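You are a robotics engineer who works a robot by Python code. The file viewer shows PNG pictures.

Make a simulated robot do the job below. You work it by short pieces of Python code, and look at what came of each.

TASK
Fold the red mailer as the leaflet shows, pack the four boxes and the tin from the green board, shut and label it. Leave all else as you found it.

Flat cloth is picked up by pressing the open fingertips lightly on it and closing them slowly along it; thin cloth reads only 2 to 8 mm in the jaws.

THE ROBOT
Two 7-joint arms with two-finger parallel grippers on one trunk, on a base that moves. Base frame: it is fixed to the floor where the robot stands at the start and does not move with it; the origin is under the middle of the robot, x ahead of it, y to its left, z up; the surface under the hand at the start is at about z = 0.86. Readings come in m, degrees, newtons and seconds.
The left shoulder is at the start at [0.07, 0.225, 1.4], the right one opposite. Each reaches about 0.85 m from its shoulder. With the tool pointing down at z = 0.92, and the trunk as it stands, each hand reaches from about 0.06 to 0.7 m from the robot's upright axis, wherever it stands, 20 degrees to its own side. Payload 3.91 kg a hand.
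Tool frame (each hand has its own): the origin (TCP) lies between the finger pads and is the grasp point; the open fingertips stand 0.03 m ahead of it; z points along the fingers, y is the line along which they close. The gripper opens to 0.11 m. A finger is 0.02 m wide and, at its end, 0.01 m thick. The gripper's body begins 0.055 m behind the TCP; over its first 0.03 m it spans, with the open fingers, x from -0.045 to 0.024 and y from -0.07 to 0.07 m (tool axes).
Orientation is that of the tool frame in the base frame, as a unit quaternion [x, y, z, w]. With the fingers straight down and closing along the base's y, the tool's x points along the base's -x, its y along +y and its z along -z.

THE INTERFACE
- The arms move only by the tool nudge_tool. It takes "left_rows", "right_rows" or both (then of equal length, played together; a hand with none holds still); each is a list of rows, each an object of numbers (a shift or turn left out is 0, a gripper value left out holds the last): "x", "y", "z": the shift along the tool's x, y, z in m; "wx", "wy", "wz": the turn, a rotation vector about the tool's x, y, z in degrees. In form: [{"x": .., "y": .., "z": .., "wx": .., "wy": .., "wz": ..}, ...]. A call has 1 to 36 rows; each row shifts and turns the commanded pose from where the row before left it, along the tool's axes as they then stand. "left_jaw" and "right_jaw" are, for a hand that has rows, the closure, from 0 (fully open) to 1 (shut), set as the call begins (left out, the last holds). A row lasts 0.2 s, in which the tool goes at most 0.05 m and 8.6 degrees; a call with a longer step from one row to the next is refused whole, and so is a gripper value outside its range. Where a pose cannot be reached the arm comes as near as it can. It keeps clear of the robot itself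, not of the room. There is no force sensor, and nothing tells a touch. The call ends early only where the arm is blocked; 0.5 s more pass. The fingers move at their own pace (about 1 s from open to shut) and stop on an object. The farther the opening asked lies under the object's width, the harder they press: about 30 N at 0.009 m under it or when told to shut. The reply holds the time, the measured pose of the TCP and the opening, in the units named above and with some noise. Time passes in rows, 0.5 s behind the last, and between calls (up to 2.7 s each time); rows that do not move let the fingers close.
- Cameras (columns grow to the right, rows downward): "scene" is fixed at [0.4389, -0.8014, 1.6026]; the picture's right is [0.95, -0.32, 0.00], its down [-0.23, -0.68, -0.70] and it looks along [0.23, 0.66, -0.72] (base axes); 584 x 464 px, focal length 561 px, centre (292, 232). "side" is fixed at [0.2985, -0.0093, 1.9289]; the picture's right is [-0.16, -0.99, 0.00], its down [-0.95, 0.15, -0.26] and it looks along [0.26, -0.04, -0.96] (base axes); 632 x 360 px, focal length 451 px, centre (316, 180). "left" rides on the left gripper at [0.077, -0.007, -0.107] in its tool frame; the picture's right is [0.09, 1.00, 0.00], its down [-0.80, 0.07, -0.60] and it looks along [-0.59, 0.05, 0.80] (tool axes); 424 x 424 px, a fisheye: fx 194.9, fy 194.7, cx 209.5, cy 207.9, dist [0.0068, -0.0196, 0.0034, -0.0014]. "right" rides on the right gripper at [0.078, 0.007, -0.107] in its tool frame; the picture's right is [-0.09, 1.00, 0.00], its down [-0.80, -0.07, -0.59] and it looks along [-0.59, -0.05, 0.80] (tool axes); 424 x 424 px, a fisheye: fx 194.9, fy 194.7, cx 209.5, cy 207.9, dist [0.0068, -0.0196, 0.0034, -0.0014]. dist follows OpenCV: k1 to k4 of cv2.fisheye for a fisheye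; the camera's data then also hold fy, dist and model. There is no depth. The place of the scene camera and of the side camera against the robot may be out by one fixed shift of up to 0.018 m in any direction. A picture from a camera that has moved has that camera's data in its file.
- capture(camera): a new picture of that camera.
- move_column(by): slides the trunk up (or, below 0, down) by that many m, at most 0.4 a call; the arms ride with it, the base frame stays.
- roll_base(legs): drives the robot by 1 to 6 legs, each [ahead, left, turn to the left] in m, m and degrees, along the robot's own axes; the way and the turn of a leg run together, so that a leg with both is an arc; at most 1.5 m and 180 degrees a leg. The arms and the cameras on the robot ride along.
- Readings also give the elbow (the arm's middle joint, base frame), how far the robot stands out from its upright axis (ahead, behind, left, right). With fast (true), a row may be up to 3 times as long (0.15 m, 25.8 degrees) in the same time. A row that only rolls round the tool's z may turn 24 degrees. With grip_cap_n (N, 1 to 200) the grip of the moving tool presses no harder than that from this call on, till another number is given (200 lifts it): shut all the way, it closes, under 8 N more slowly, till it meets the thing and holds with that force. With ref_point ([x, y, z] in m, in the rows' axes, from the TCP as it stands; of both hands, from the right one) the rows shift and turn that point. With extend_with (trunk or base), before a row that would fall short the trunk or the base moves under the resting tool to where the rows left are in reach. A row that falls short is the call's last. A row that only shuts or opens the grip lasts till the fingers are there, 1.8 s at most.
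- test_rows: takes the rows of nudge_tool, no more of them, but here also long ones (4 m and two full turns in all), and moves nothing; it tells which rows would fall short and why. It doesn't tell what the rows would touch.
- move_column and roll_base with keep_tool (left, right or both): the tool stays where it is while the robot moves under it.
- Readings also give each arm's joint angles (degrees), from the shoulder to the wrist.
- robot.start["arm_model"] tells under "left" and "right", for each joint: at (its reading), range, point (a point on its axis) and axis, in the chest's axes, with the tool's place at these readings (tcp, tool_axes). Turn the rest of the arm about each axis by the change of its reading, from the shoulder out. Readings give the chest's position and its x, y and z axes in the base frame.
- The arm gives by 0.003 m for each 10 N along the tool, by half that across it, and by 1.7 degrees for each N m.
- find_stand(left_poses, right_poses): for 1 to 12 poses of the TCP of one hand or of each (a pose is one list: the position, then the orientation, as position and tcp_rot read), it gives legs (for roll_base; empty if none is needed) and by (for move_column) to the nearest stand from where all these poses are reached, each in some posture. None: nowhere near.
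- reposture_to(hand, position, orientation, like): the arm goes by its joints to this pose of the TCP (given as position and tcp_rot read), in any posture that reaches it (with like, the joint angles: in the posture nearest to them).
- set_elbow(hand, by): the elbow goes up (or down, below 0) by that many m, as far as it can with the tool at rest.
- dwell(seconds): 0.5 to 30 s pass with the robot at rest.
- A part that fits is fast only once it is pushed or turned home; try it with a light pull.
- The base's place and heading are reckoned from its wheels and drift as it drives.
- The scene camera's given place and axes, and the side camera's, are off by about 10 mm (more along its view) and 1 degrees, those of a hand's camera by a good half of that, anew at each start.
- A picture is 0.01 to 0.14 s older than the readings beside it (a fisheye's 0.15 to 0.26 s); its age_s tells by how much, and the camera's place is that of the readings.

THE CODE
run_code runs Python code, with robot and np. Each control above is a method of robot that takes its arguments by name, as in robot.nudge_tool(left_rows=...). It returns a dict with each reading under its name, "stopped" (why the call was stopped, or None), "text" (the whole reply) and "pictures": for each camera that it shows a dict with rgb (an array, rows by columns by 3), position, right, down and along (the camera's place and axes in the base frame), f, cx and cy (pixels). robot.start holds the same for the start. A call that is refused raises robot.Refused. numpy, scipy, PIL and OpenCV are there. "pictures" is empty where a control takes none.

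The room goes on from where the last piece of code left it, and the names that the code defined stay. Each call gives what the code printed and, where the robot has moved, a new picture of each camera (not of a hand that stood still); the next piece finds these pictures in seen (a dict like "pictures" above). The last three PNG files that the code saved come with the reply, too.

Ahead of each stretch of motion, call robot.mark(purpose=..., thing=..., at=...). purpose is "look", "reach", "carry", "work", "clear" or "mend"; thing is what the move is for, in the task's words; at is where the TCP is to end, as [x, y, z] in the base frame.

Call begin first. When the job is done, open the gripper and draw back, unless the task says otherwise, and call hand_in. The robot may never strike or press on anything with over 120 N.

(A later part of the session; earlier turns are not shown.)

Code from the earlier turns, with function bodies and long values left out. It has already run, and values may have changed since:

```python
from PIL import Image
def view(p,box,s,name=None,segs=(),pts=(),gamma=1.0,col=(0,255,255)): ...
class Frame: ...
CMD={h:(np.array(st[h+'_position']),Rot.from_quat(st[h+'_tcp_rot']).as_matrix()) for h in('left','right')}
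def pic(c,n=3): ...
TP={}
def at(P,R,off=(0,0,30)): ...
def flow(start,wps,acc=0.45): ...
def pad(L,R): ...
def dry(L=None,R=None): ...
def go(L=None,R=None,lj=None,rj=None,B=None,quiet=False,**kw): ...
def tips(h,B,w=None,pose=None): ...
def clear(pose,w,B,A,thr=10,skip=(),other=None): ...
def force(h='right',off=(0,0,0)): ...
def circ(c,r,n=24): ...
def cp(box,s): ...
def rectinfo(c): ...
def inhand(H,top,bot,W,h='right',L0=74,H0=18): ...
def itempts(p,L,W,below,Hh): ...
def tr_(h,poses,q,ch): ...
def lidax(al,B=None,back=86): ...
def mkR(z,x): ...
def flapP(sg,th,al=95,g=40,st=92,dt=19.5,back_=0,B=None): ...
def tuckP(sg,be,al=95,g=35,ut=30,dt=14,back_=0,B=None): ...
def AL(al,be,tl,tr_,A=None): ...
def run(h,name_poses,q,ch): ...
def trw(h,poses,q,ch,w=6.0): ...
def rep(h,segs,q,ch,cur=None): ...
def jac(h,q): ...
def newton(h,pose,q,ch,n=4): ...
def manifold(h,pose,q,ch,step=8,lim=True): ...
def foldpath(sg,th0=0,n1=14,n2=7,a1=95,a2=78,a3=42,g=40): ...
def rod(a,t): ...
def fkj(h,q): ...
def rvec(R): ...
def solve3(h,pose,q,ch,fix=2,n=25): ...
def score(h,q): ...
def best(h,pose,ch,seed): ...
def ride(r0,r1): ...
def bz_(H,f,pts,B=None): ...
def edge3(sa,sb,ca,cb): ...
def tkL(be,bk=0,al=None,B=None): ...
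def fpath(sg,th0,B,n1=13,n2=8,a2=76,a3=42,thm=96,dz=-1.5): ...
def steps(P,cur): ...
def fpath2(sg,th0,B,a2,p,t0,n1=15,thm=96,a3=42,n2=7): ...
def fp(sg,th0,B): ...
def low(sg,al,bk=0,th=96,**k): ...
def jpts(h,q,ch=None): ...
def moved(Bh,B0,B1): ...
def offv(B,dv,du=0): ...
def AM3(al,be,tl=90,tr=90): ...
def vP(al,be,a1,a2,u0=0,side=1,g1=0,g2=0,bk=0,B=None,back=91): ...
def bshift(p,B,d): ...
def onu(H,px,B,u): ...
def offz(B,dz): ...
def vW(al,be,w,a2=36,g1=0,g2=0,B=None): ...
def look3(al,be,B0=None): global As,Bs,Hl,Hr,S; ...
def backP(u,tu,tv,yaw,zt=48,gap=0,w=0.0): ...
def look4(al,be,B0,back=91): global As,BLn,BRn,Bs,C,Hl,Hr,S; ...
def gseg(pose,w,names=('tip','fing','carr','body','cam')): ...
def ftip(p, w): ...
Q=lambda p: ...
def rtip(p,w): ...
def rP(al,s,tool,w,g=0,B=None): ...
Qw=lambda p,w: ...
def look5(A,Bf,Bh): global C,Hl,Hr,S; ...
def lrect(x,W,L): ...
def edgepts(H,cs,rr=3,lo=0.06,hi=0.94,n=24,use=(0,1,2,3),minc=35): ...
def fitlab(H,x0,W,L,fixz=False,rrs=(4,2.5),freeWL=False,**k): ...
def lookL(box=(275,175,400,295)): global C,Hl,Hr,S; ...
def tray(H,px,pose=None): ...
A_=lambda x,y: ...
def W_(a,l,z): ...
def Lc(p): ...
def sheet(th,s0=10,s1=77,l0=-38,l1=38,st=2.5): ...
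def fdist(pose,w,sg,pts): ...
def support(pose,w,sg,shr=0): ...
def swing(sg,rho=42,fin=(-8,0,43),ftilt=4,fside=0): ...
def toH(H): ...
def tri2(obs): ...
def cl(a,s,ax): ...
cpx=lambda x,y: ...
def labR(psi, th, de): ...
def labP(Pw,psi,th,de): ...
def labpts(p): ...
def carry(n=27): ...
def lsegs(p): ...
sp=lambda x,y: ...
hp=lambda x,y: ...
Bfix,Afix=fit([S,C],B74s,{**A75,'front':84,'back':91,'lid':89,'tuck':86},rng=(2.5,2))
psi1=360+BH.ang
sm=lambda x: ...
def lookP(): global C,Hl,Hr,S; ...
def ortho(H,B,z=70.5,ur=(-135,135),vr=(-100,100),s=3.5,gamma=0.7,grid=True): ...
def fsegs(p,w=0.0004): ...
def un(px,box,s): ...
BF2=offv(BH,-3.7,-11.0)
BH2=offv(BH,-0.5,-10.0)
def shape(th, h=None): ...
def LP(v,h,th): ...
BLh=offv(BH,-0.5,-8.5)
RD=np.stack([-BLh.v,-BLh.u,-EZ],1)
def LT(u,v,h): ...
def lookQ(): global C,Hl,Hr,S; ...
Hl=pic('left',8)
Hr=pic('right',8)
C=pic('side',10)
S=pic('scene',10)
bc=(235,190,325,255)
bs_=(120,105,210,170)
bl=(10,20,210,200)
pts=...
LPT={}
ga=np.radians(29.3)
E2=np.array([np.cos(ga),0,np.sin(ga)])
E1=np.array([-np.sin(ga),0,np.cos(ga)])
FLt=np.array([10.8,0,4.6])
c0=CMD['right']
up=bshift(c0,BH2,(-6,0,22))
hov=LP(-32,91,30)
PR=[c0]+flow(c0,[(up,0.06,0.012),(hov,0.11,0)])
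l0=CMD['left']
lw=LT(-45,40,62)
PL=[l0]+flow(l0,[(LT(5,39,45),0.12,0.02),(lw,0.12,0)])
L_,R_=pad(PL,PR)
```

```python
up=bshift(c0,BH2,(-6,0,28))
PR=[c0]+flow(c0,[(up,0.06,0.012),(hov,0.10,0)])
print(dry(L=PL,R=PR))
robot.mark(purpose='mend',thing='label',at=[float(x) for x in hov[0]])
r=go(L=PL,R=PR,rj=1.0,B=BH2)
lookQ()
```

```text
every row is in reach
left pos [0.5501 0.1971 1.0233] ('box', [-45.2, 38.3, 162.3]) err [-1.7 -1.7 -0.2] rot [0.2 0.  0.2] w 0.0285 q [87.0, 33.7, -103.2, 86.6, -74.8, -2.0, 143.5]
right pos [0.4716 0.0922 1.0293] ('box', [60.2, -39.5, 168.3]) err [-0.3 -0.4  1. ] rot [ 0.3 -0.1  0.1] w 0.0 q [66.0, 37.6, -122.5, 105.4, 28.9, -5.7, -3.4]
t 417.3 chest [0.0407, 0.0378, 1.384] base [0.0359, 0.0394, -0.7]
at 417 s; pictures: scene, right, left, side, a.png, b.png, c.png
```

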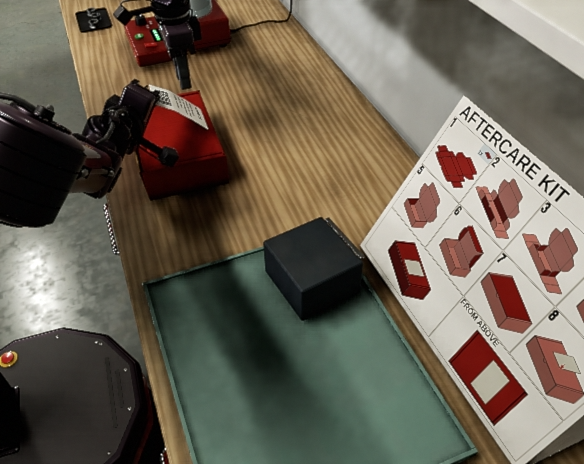

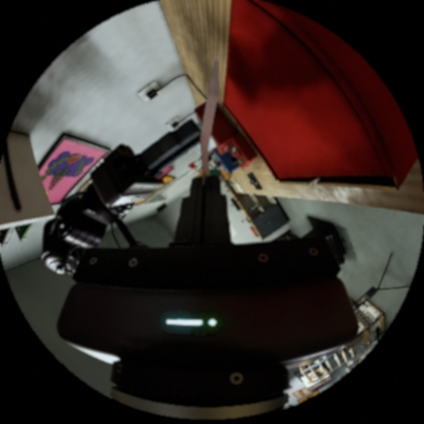

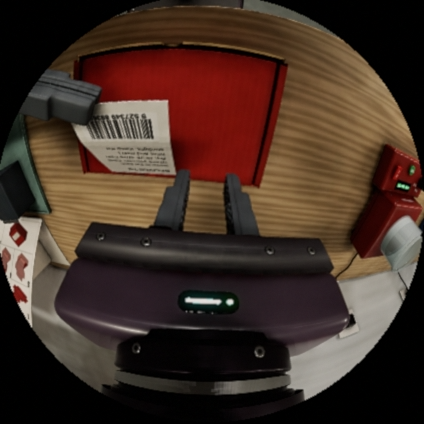

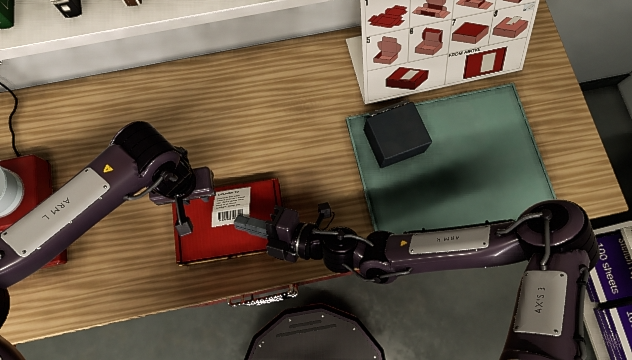

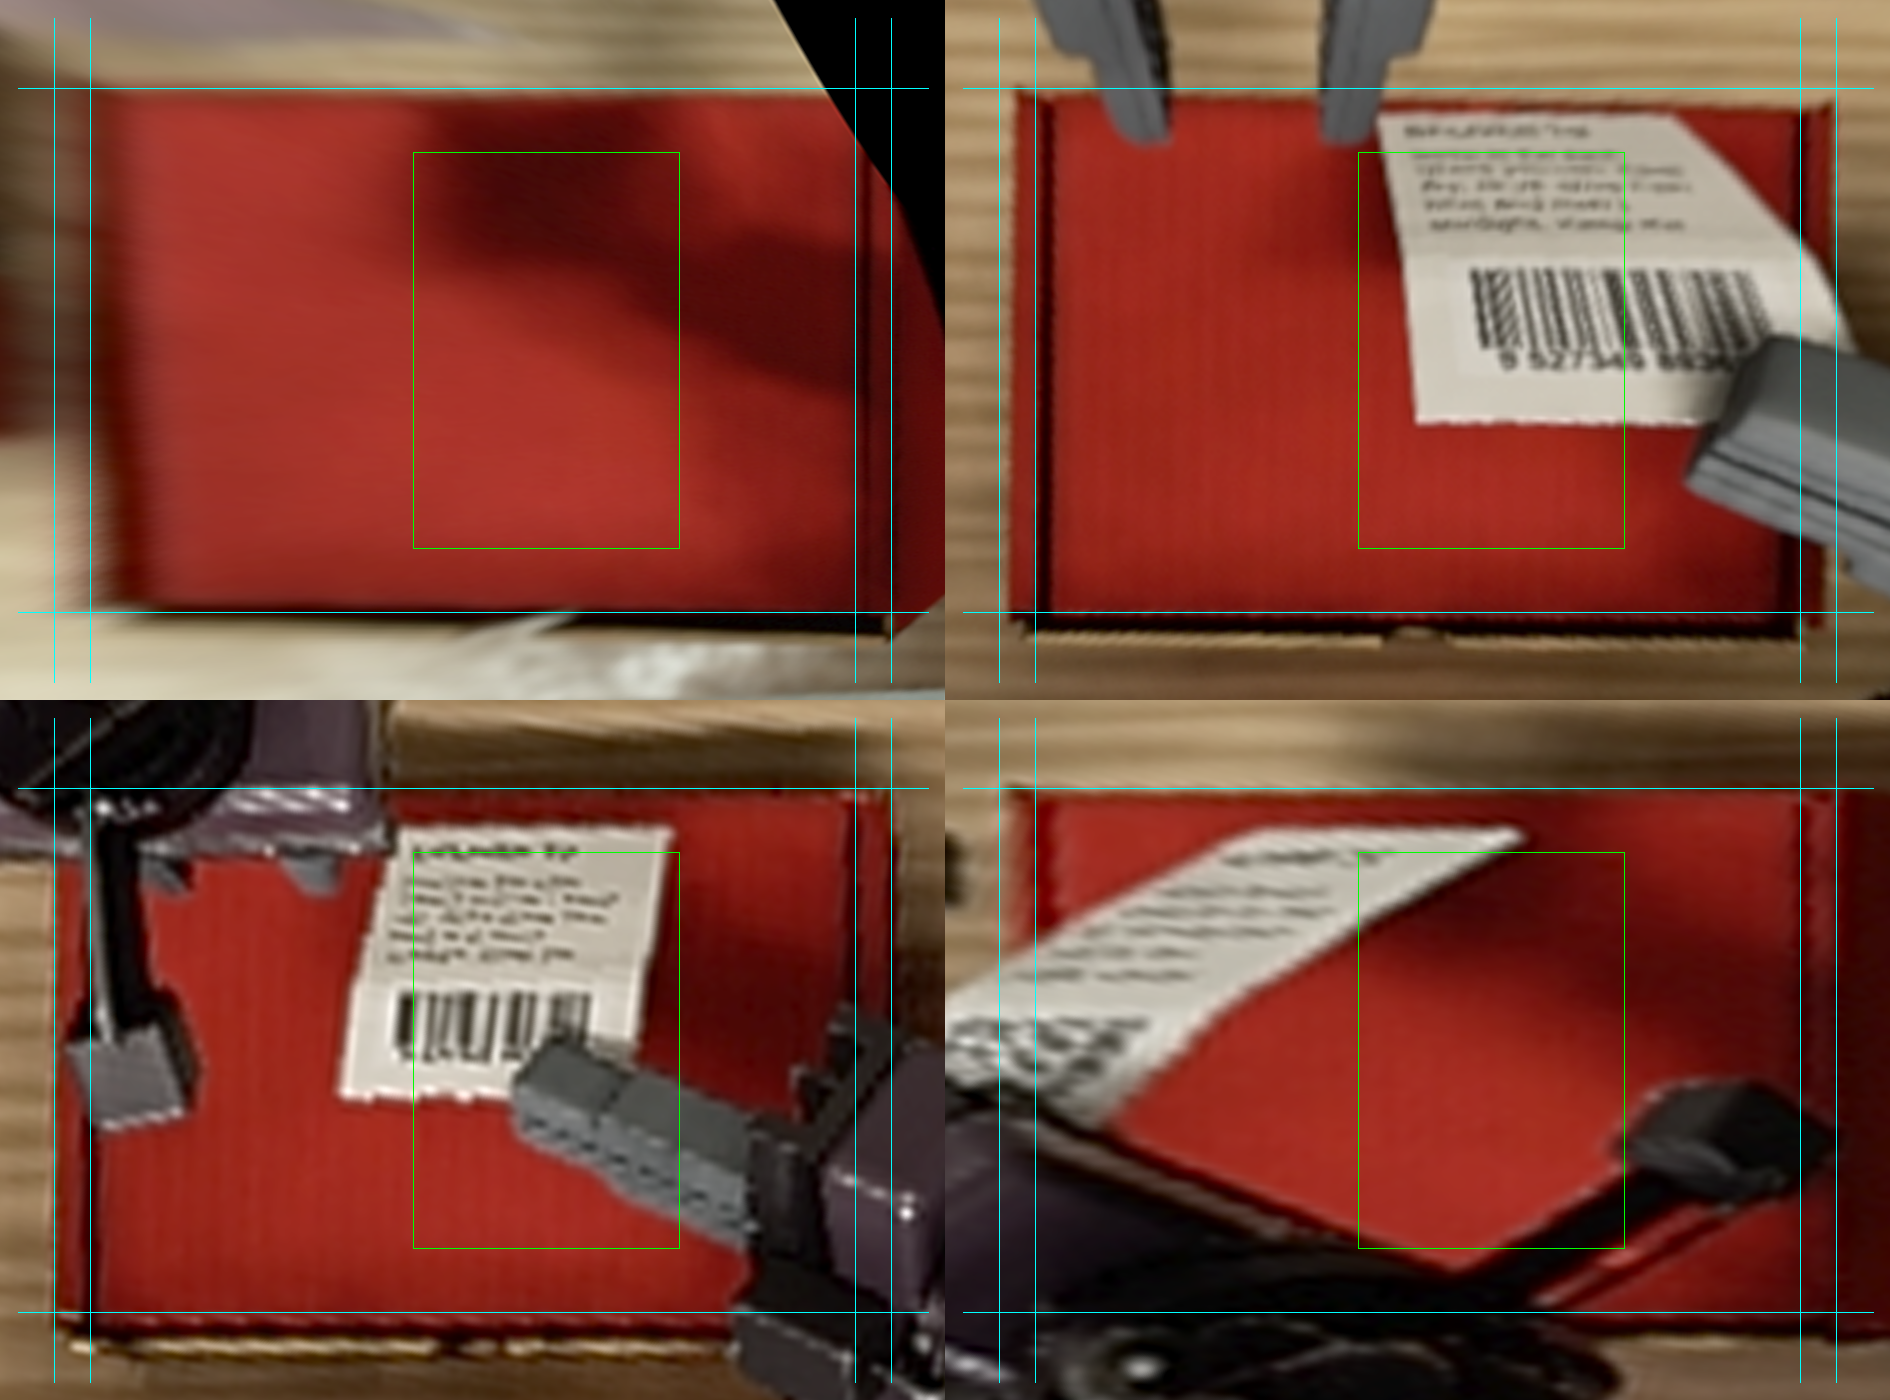

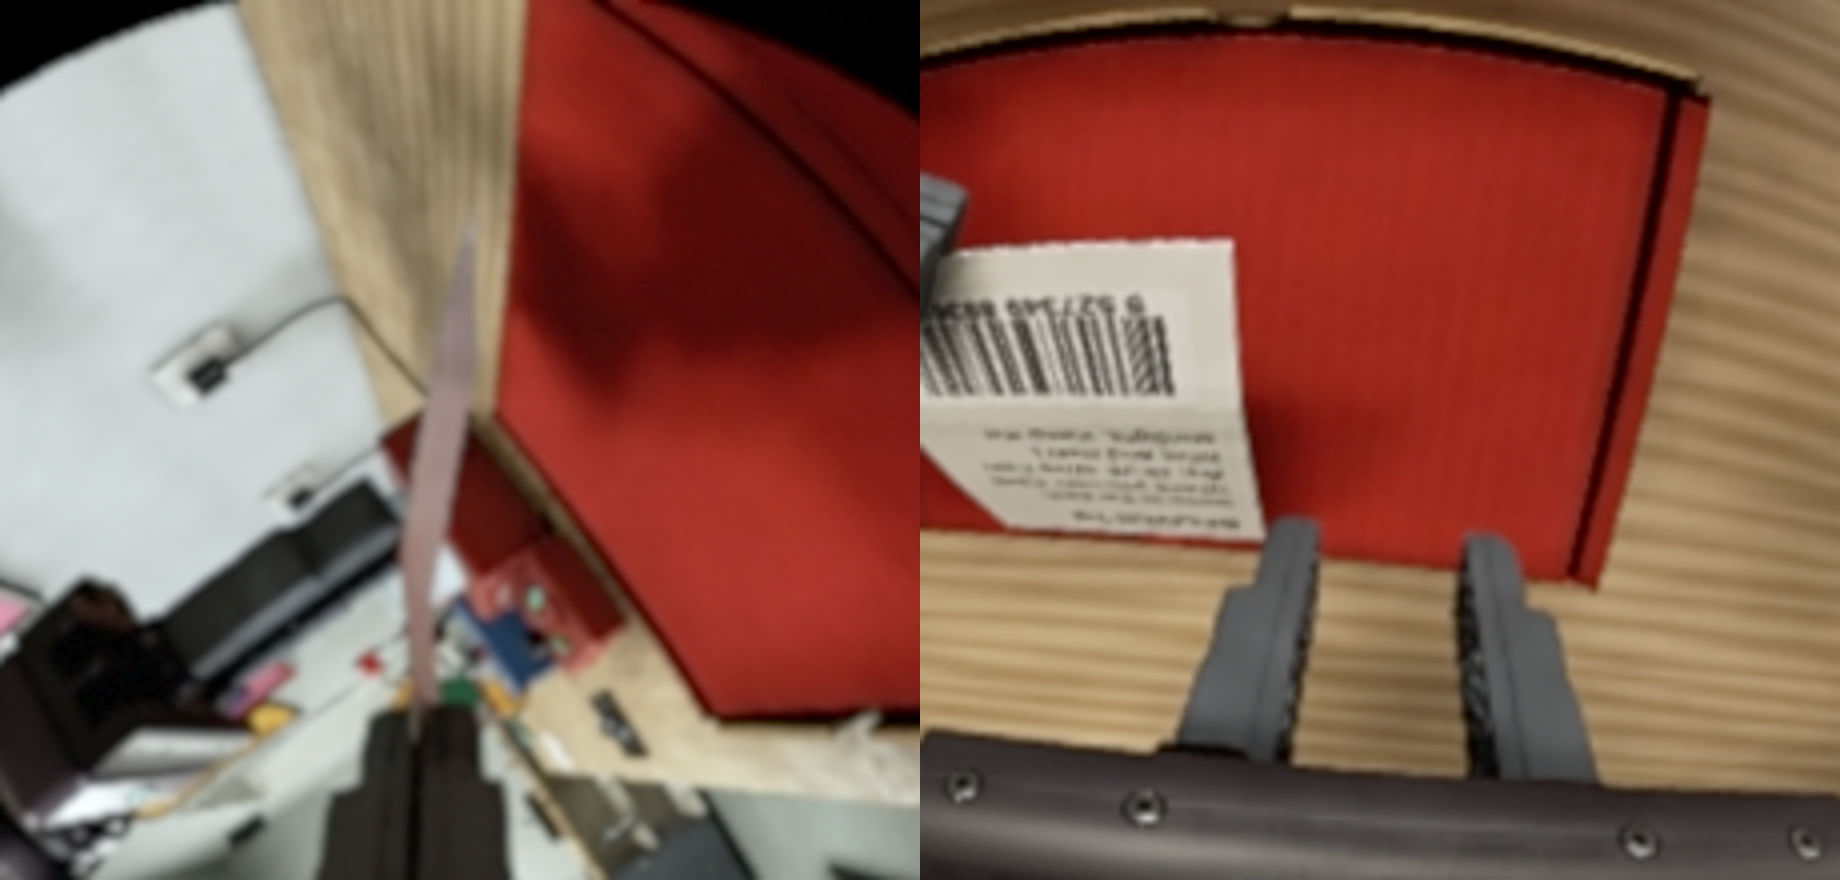

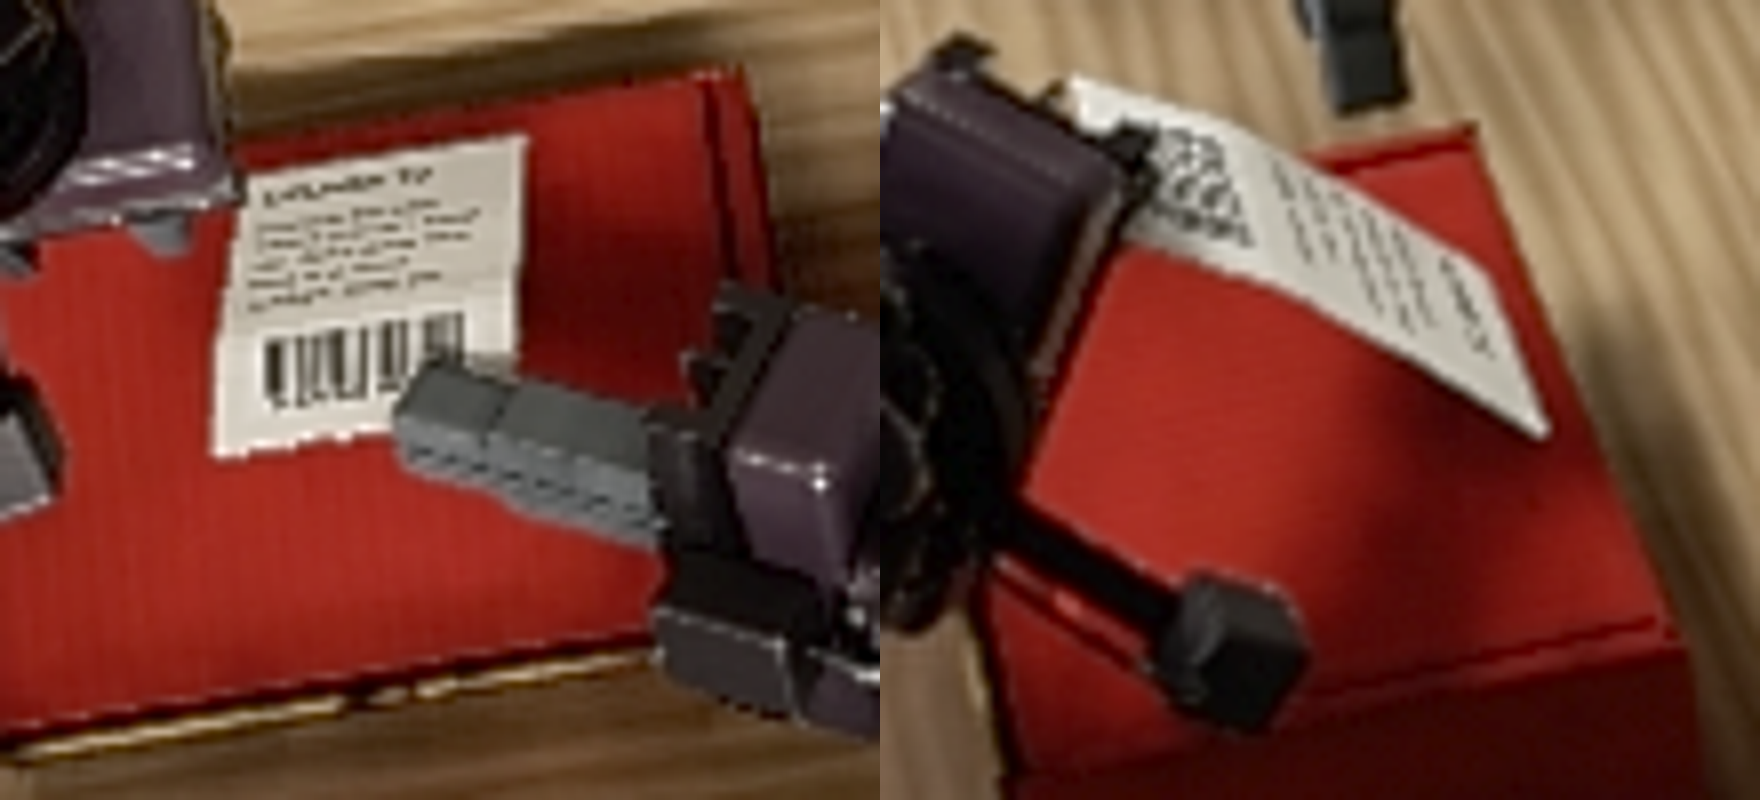

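```python
bc=(185,170,295,270); bs_=(125,75,235,175)
def mv(B,du,dv,da):
    o=B.o+(B.u*du+B.v*dv)/1000; return Frame(o[0],o[1],B.ang+da,B.o[2])
BF3=mv(BF2,0.5,-1.7,-0.3); BH3=mv(BH2,1.0,-1.7,-0.3); BL3=mv(BLh,2.0,-2.5,-0.5)
for n,a,b in(('freeL',(241,176),(603,262)),('freeR',(529,133),(673,441)),('gripL',(213,461),(188,72))):
    X,e=tri2([(C,un(a,bc,8)),(S,un(b,bs_,8))]); print(n,np.round(BF3.inv(X),1),e)
for s in lsegs(CMD['right']): print(np.round(BH3.inv(s[0]),1))
Image.fromarray(np.vstack([np.hstack([ortho(Hr,BH3),ortho(Hl,BL3)]),np.hstack([ortho(C,BF3),ortho(S,BF3)])])).save('a.png')
```

```text
freeL [-19.9  60.5  90.6] [0.5, 0.5]
freeR [58.9 60.9 89.9] [0.6, 0.6]
gripL [-20.8 -29.4 161. ] [1.2, 1.2]
[ 61.1 -27.  161.5]
[-14.8 -26.7 160.4]
[-13.7  71.1 103.9]
[ 62.3  70.9 105. ]
at 417 s; pictures: a.png
```

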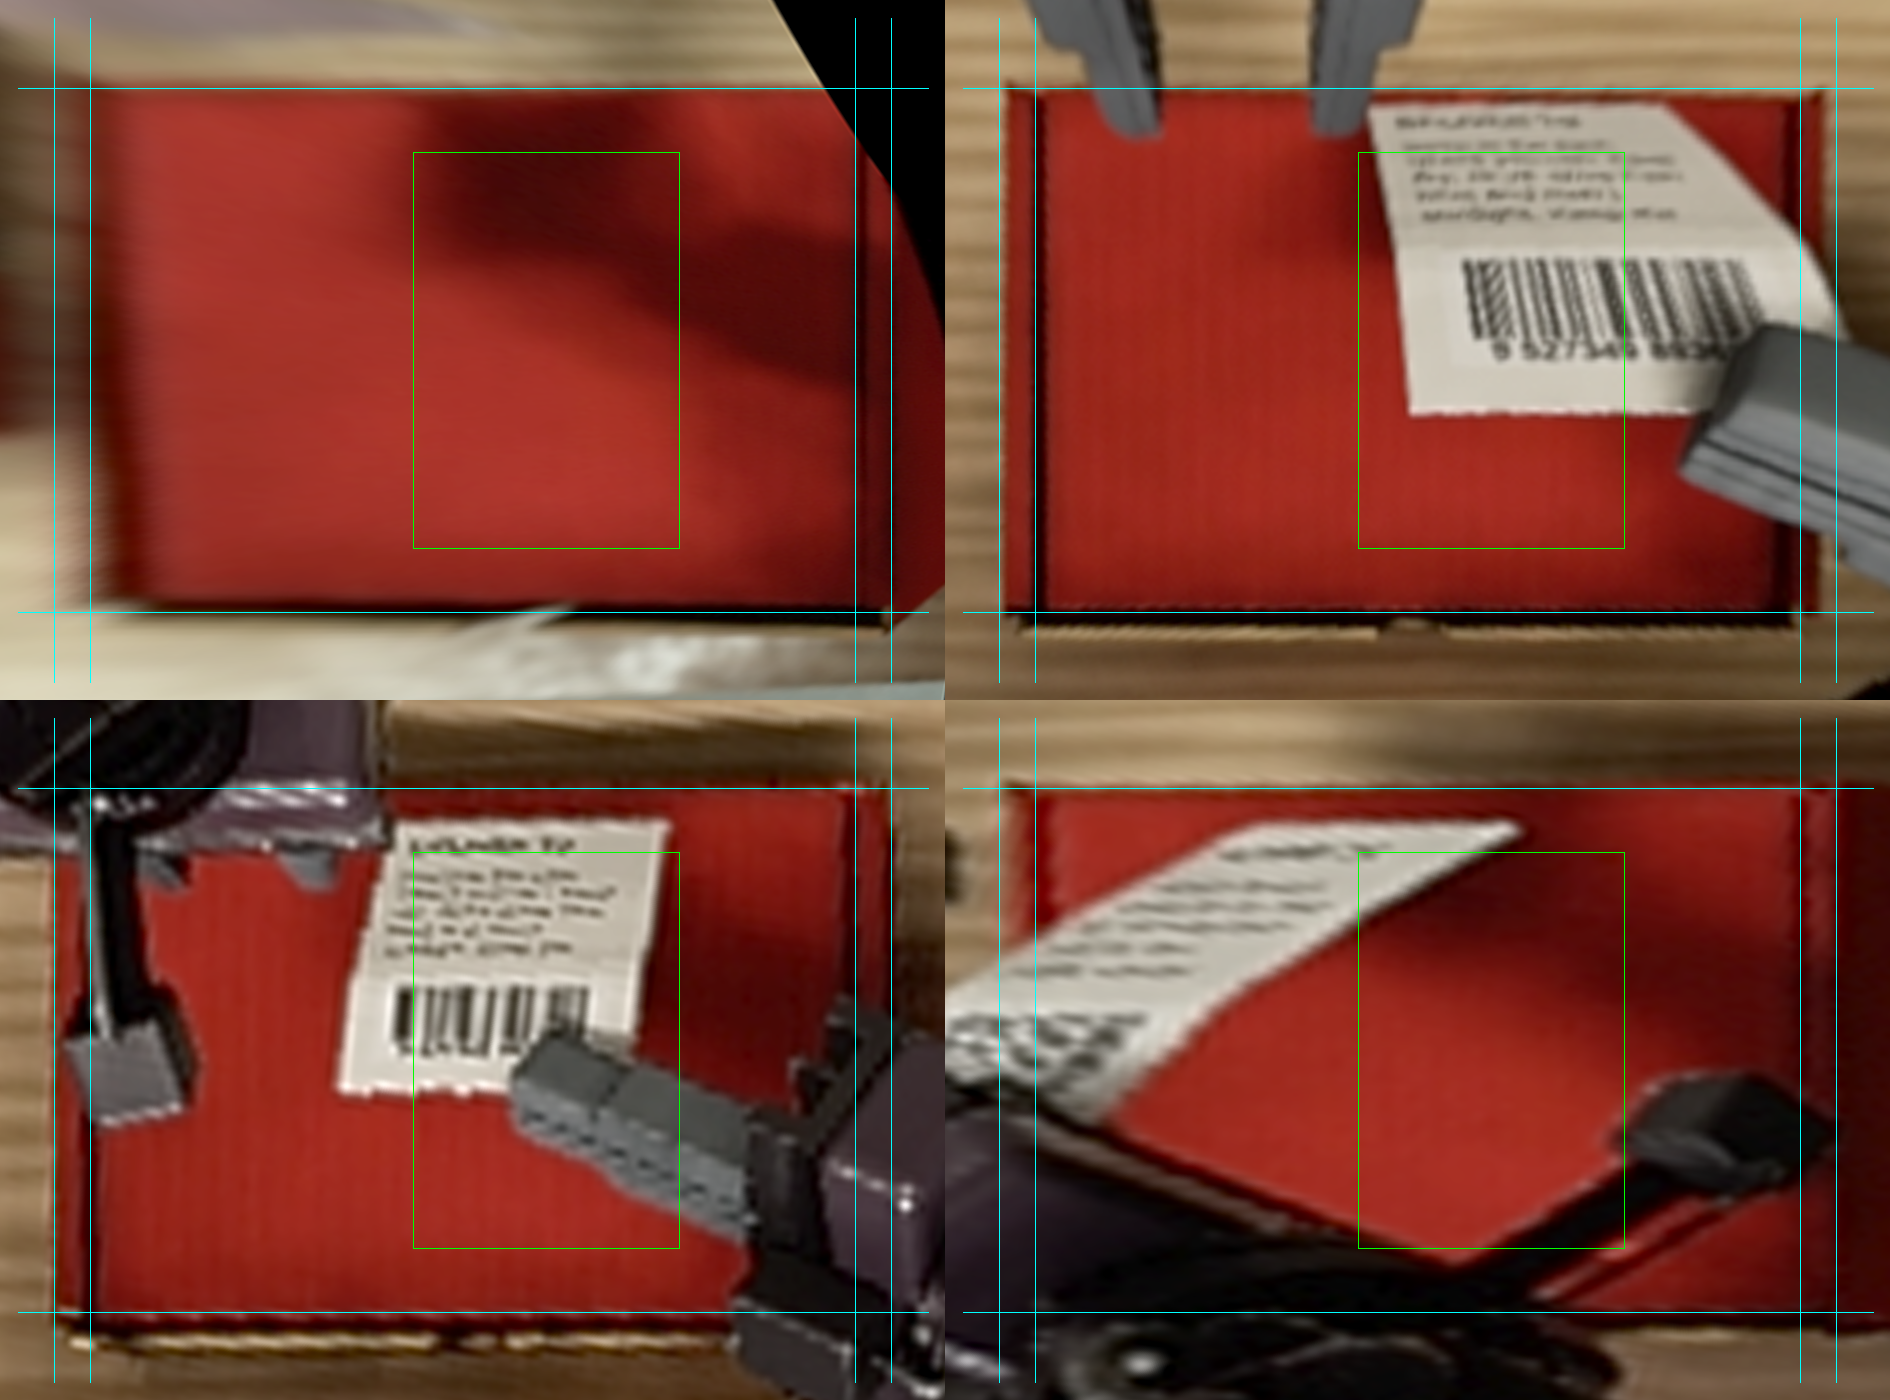

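```python
psi3=360+BH3.ang-0.5; DE=1.3
def LP(v,h,th): return labP(BH3.p(63.3,v,70.5+h),psi3,th,DE)
def LT(u,v,h): return at(BL3.p(u,v,70.5+h),RD)
wp=[]
for th,h in((30,71),(31,60),(32,48),(33,37),(33,28)):
    s=shape(th,h+0.8); vg=56.5-s[2]; print(th,h,s,round(vg,1),clear(LP(vg,h,th),0.008,BH3,Afix,thr=15)); wp.append((LP(vg,h,th),0.05,0.004))
PR=flow(CMD['right'],wp)
PL=flow(CMD['left'],[(LT(0,39,42),0.055,0.02),(LT(21,38,12),0.05,0)])
print(len(PR),len(PL),dry(L=PL,R=PR))
L_,R_=pad(PL,PR)
for a,b in zip(L_,R_):
    print(np.round(BL3.inv(a[0]+a[1]@np.array([0,0,0.03])),0),np.round(BH3.inv(lsegs(b)[0][0])),clear(a,0.03,BL3,Afix,thr=12,other=(b,0.0004)))
```

```text
30 71 (array([41.9, 44.8]), np.float64(70.5), np.float64(87.4), 0) -30.9 {}
31 60 (array([34.2, 32.5]), np.float64(60.8), np.float64(95.2), np.float64(0.76)) -38.7 {}
32 48 (array([26. , 19.1]), np.float64(48.8), np.float64(101.4), np.float64(1.39)) -44.9 {}
33 37 (array([18.9,  7.8]), np.float64(37.8), np.float64(104.5), np.float64(1.89)) -48.0 {'body/front': 13.6, 'body/eFR': 14.2}
33 28 (array([13.3, -0.6]), np.float64(28.8), np.float64(105.9), np.float64(2.22)) -49.4 {'body/front': 10.7, 'tip/lid': 12.2, 'fing/lid': 13.9, 'body/eFR': 11.2, 'body/oR': 12.1}
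7 9 every row is in reach
[-38.  41. 129.] [ 62. -29. 152.] {}
[-29.  41. 125.] [ 63. -31. 143.] {}
[-20.  40. 121.] [ 63. -36. 134.] {}
[-11.  40. 116.] [ 63. -41. 126.] {}
[ -2.  39. 111.] [ 63. -45. 117.] {}
[  5.  39. 105.] [ 63. -48. 107.] {}
[11. 38. 97.] [ 63. -49.  99.] {}
[16. 38. 90.] [ 63. -49.  99.] {}
[21. 38. 83.] [ 63. -49.  99.] {}
at 417 s; pictures: scene, side
```

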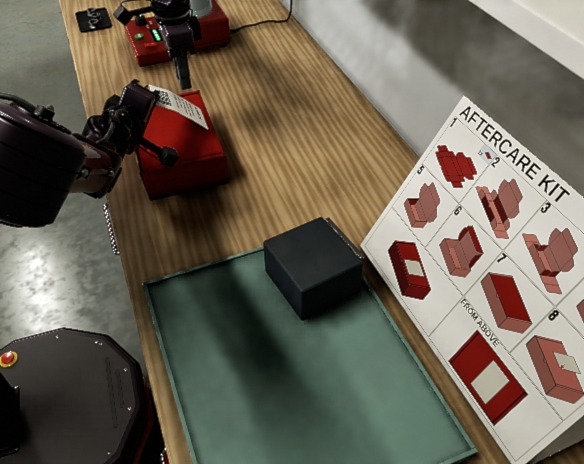

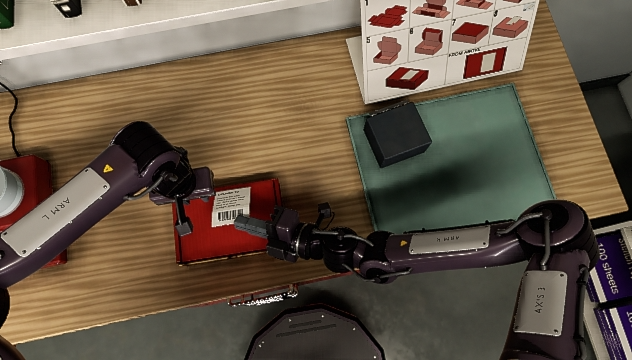

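```python
robot.mark(purpose='carry',thing='label',at=[float(x) for x in PR[-1][0]])
r=go(L=PL,R=PR,B=BH3)
def lookQ(n=5):
    global C,S,Hl,Hr
    C=pic('side',n); S=pic('scene',n); Hl=pic('left',4); Hr=pic('right',4)
    Image.fromarray(np.vstack([np.hstack([ortho(Hr,BH3,z=68.5),ortho(Hl,BL3,z=68.5)]),np.hstack([ortho(C,BF3,z=68.5),ortho(S,BF3,z=68.5)])])).save('a.png')
    Image.fromarray(np.hstack([view(Hr,(100,20,330,240),4,None,gamma=0.6),view(Hl,(90,40,320,260),4,None,gamma=0.7)])).save('b.png')
lookQ()
```

```text
left pos [0.5457 0.128  0.9717] ('box', [22.8, 36.2, 110.7]) err [-0.9 -0.9 -1.8] rot [0.1 0.  0.3] w 0.0285 q [80.4, 21.9, -103.7, 78.1, -71.1, -5.6, 146.9]
right pos [0.449  0.0912 0.9665] ('box', [60.8, -60.0, 105.5]) err [-1.2 -0.9  0.6] rot [0.5 0.2 0.2] w 0.0 q [58.2, 34.0, -123.9, 97.0, 32.8, -1.5, -4.0]
t 419.5 chest [0.0402, 0.0362, 1.3849] base [0.0359, 0.0394, -0.7]
at 420 s; pictures: scene, right, left, side, a.png, b.png
```

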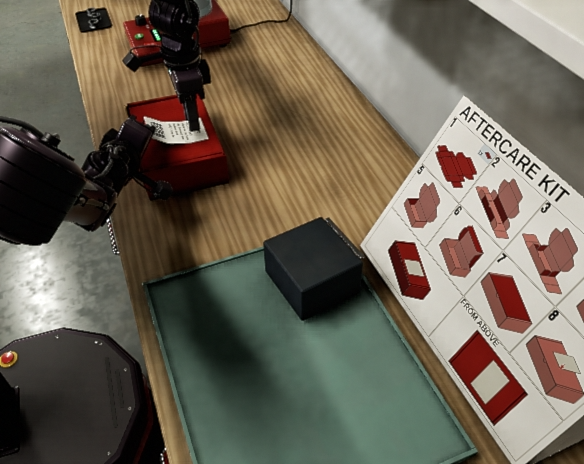

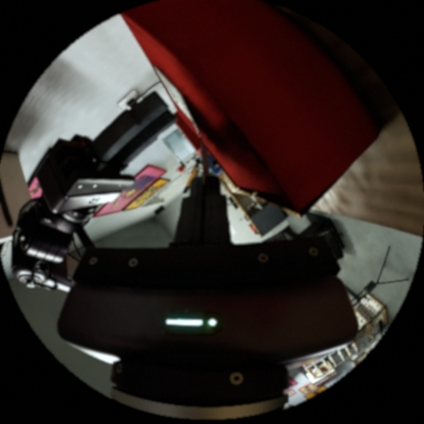

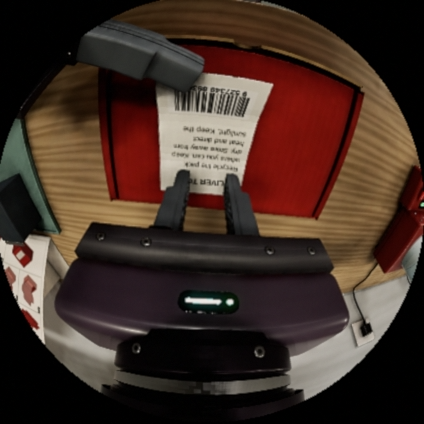

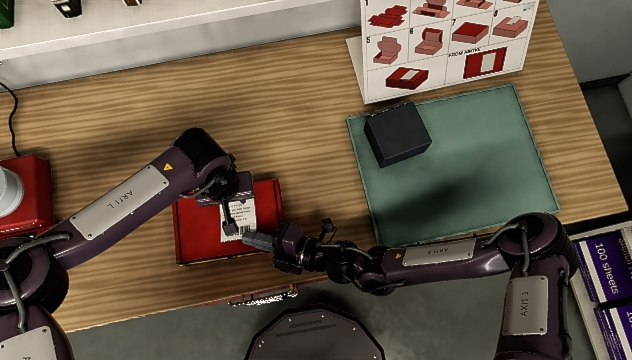

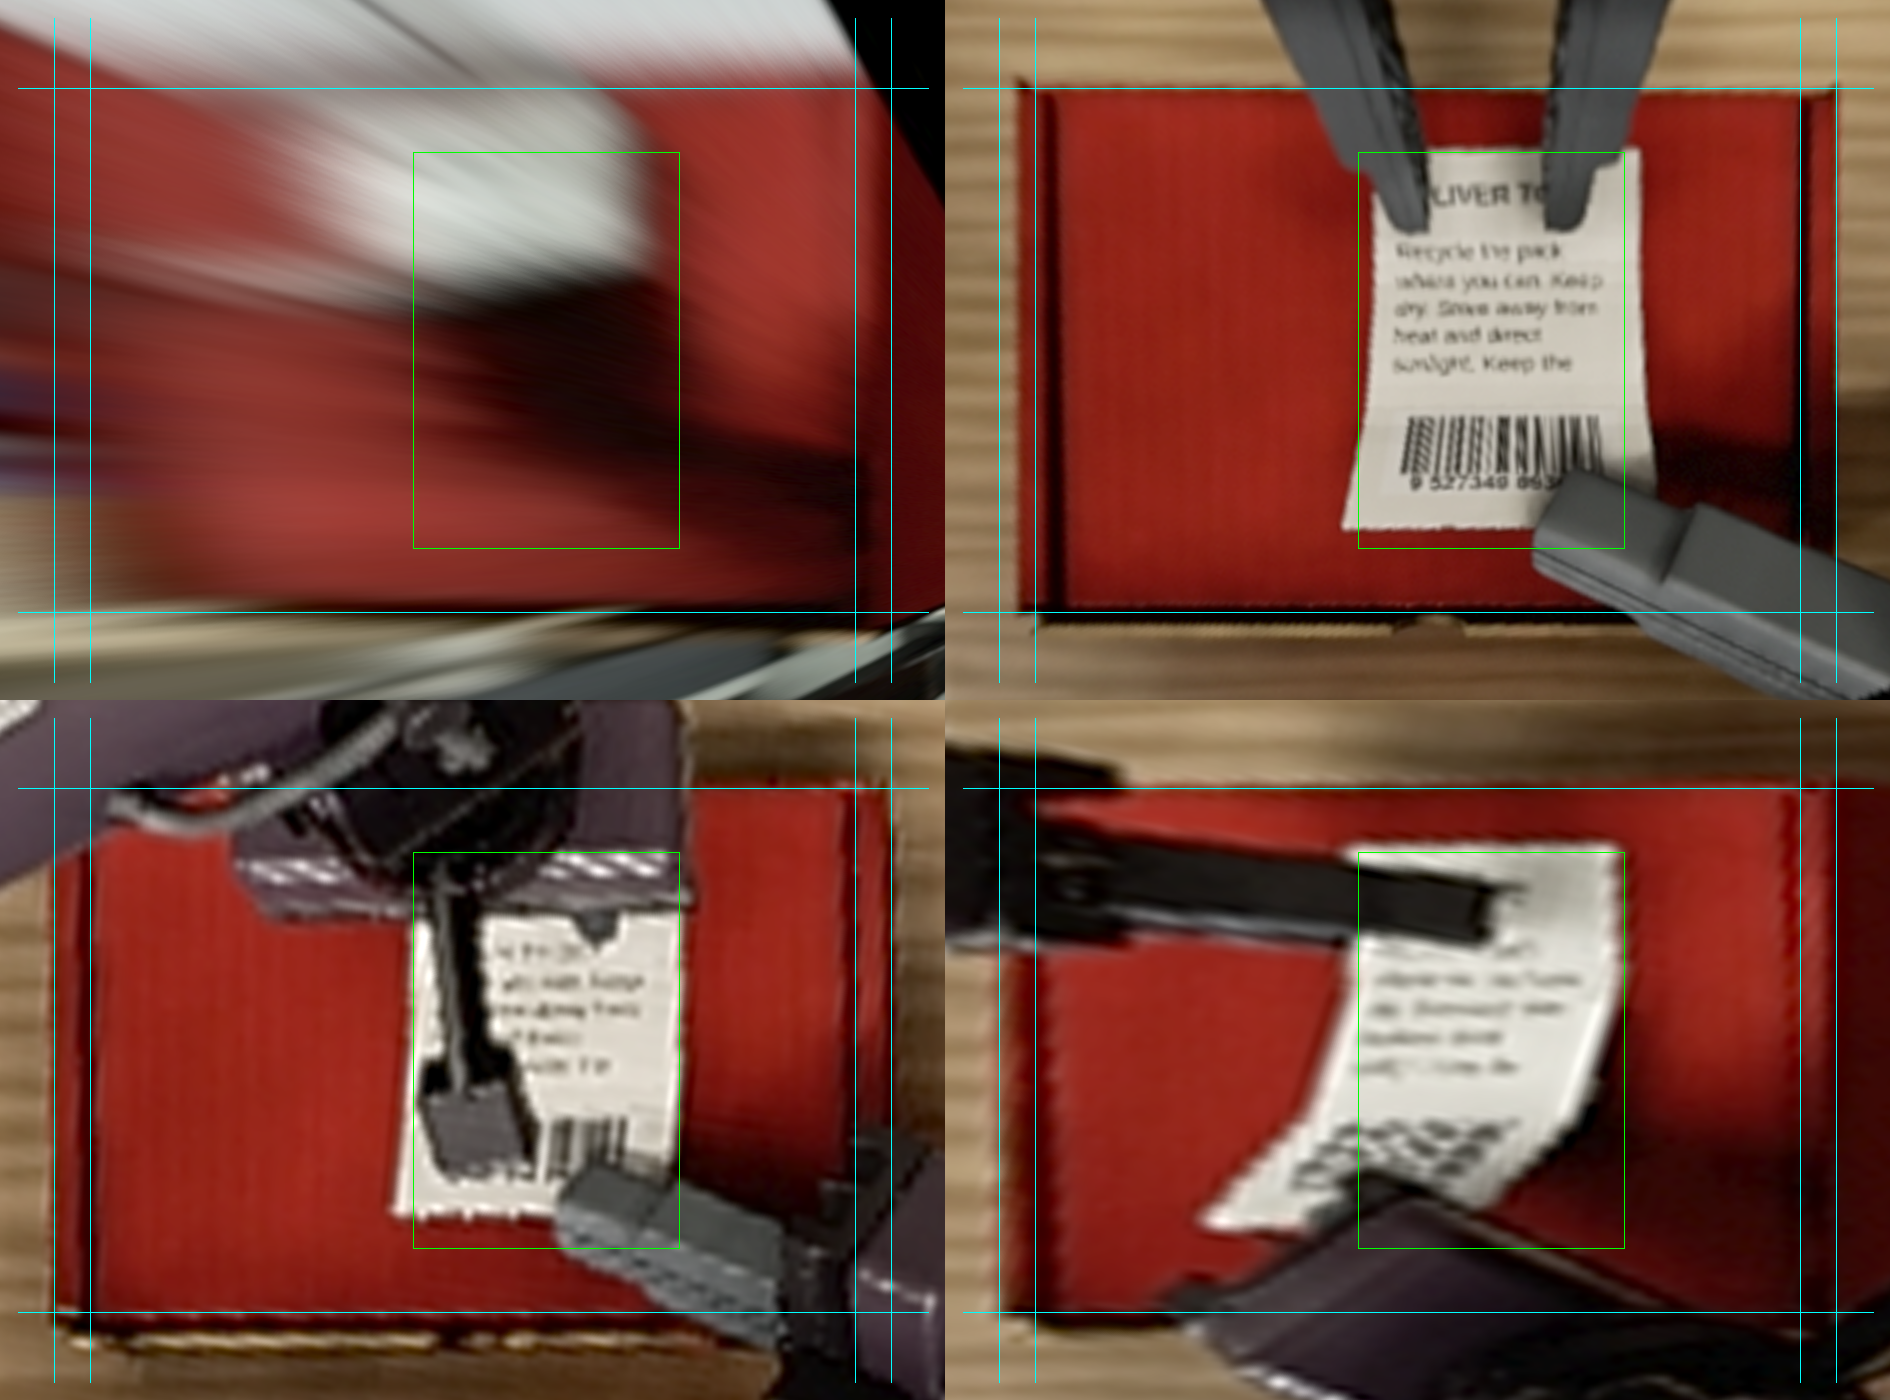

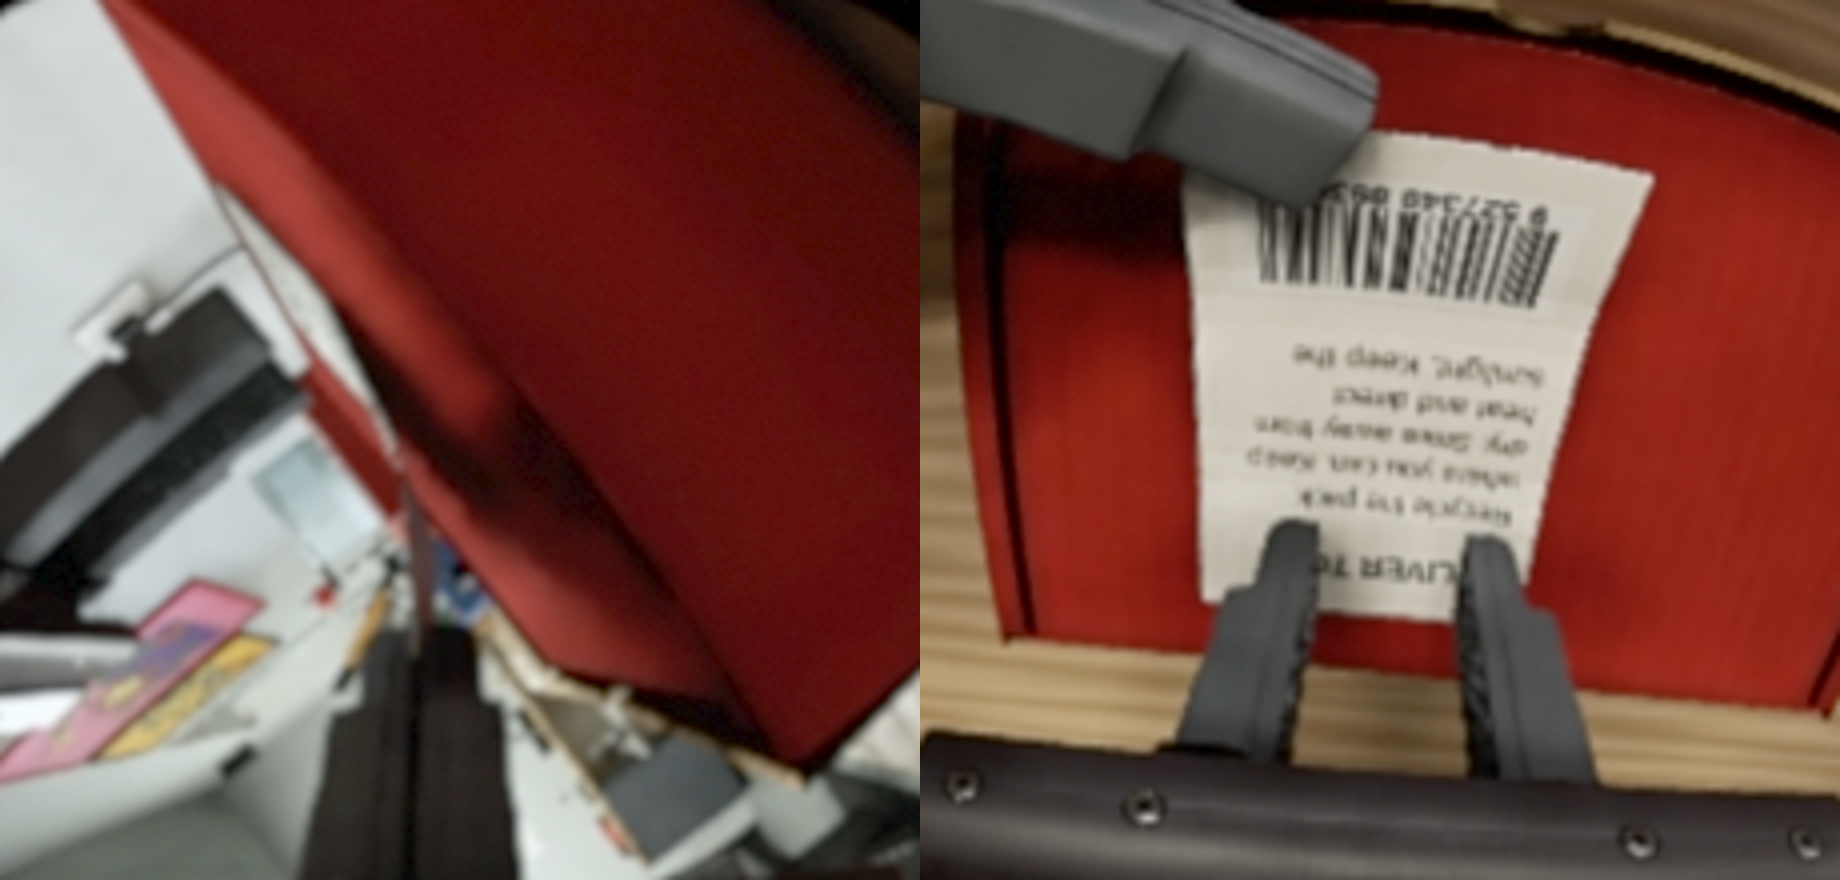

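```python
p1=LT(25,36,-5)
P=flow(CMD['left'],[(p1,0.035,0)]); P+=[p1]; print(len(P),dry(L=P))
robot.mark(purpose='work',thing='label',at=[float(x) for x in p1[0]])
r=go(L=P,B=BL3); print(force('left',off=(0,0,-0.8)))
lookQ(3)
```

```text
4 every row is in reach
left pos [0.5438 0.1248 0.9601] ('box', [23.4, 35.2, 99.1]) err [-1.6 -0.8  3.6] rot [0.3 0.1 0.3] w 0.0284 q [78.9, 20.9, -104.1, 76.5, -69.8, -6.4, 146.3]
right pos [0.4489 0.0915 0.9669] ('box', [58.1, -59.2, 105.9]) err [-1.5 -1.   1.1] rot [0.7 0.2 0.2] w 0.0 q [58.1, 33.9, -123.9, 96.7, 32.8, -1.3, -3.8]
t 420.5 chest [0.0388, 0.0383, 1.3854] base [0.0359, 0.0394, -0.7]
along 15 N, across by twist 7 N, across defl 1.8 mm
at 421 s; pictures: scene, left, side, a.png, b.png
```

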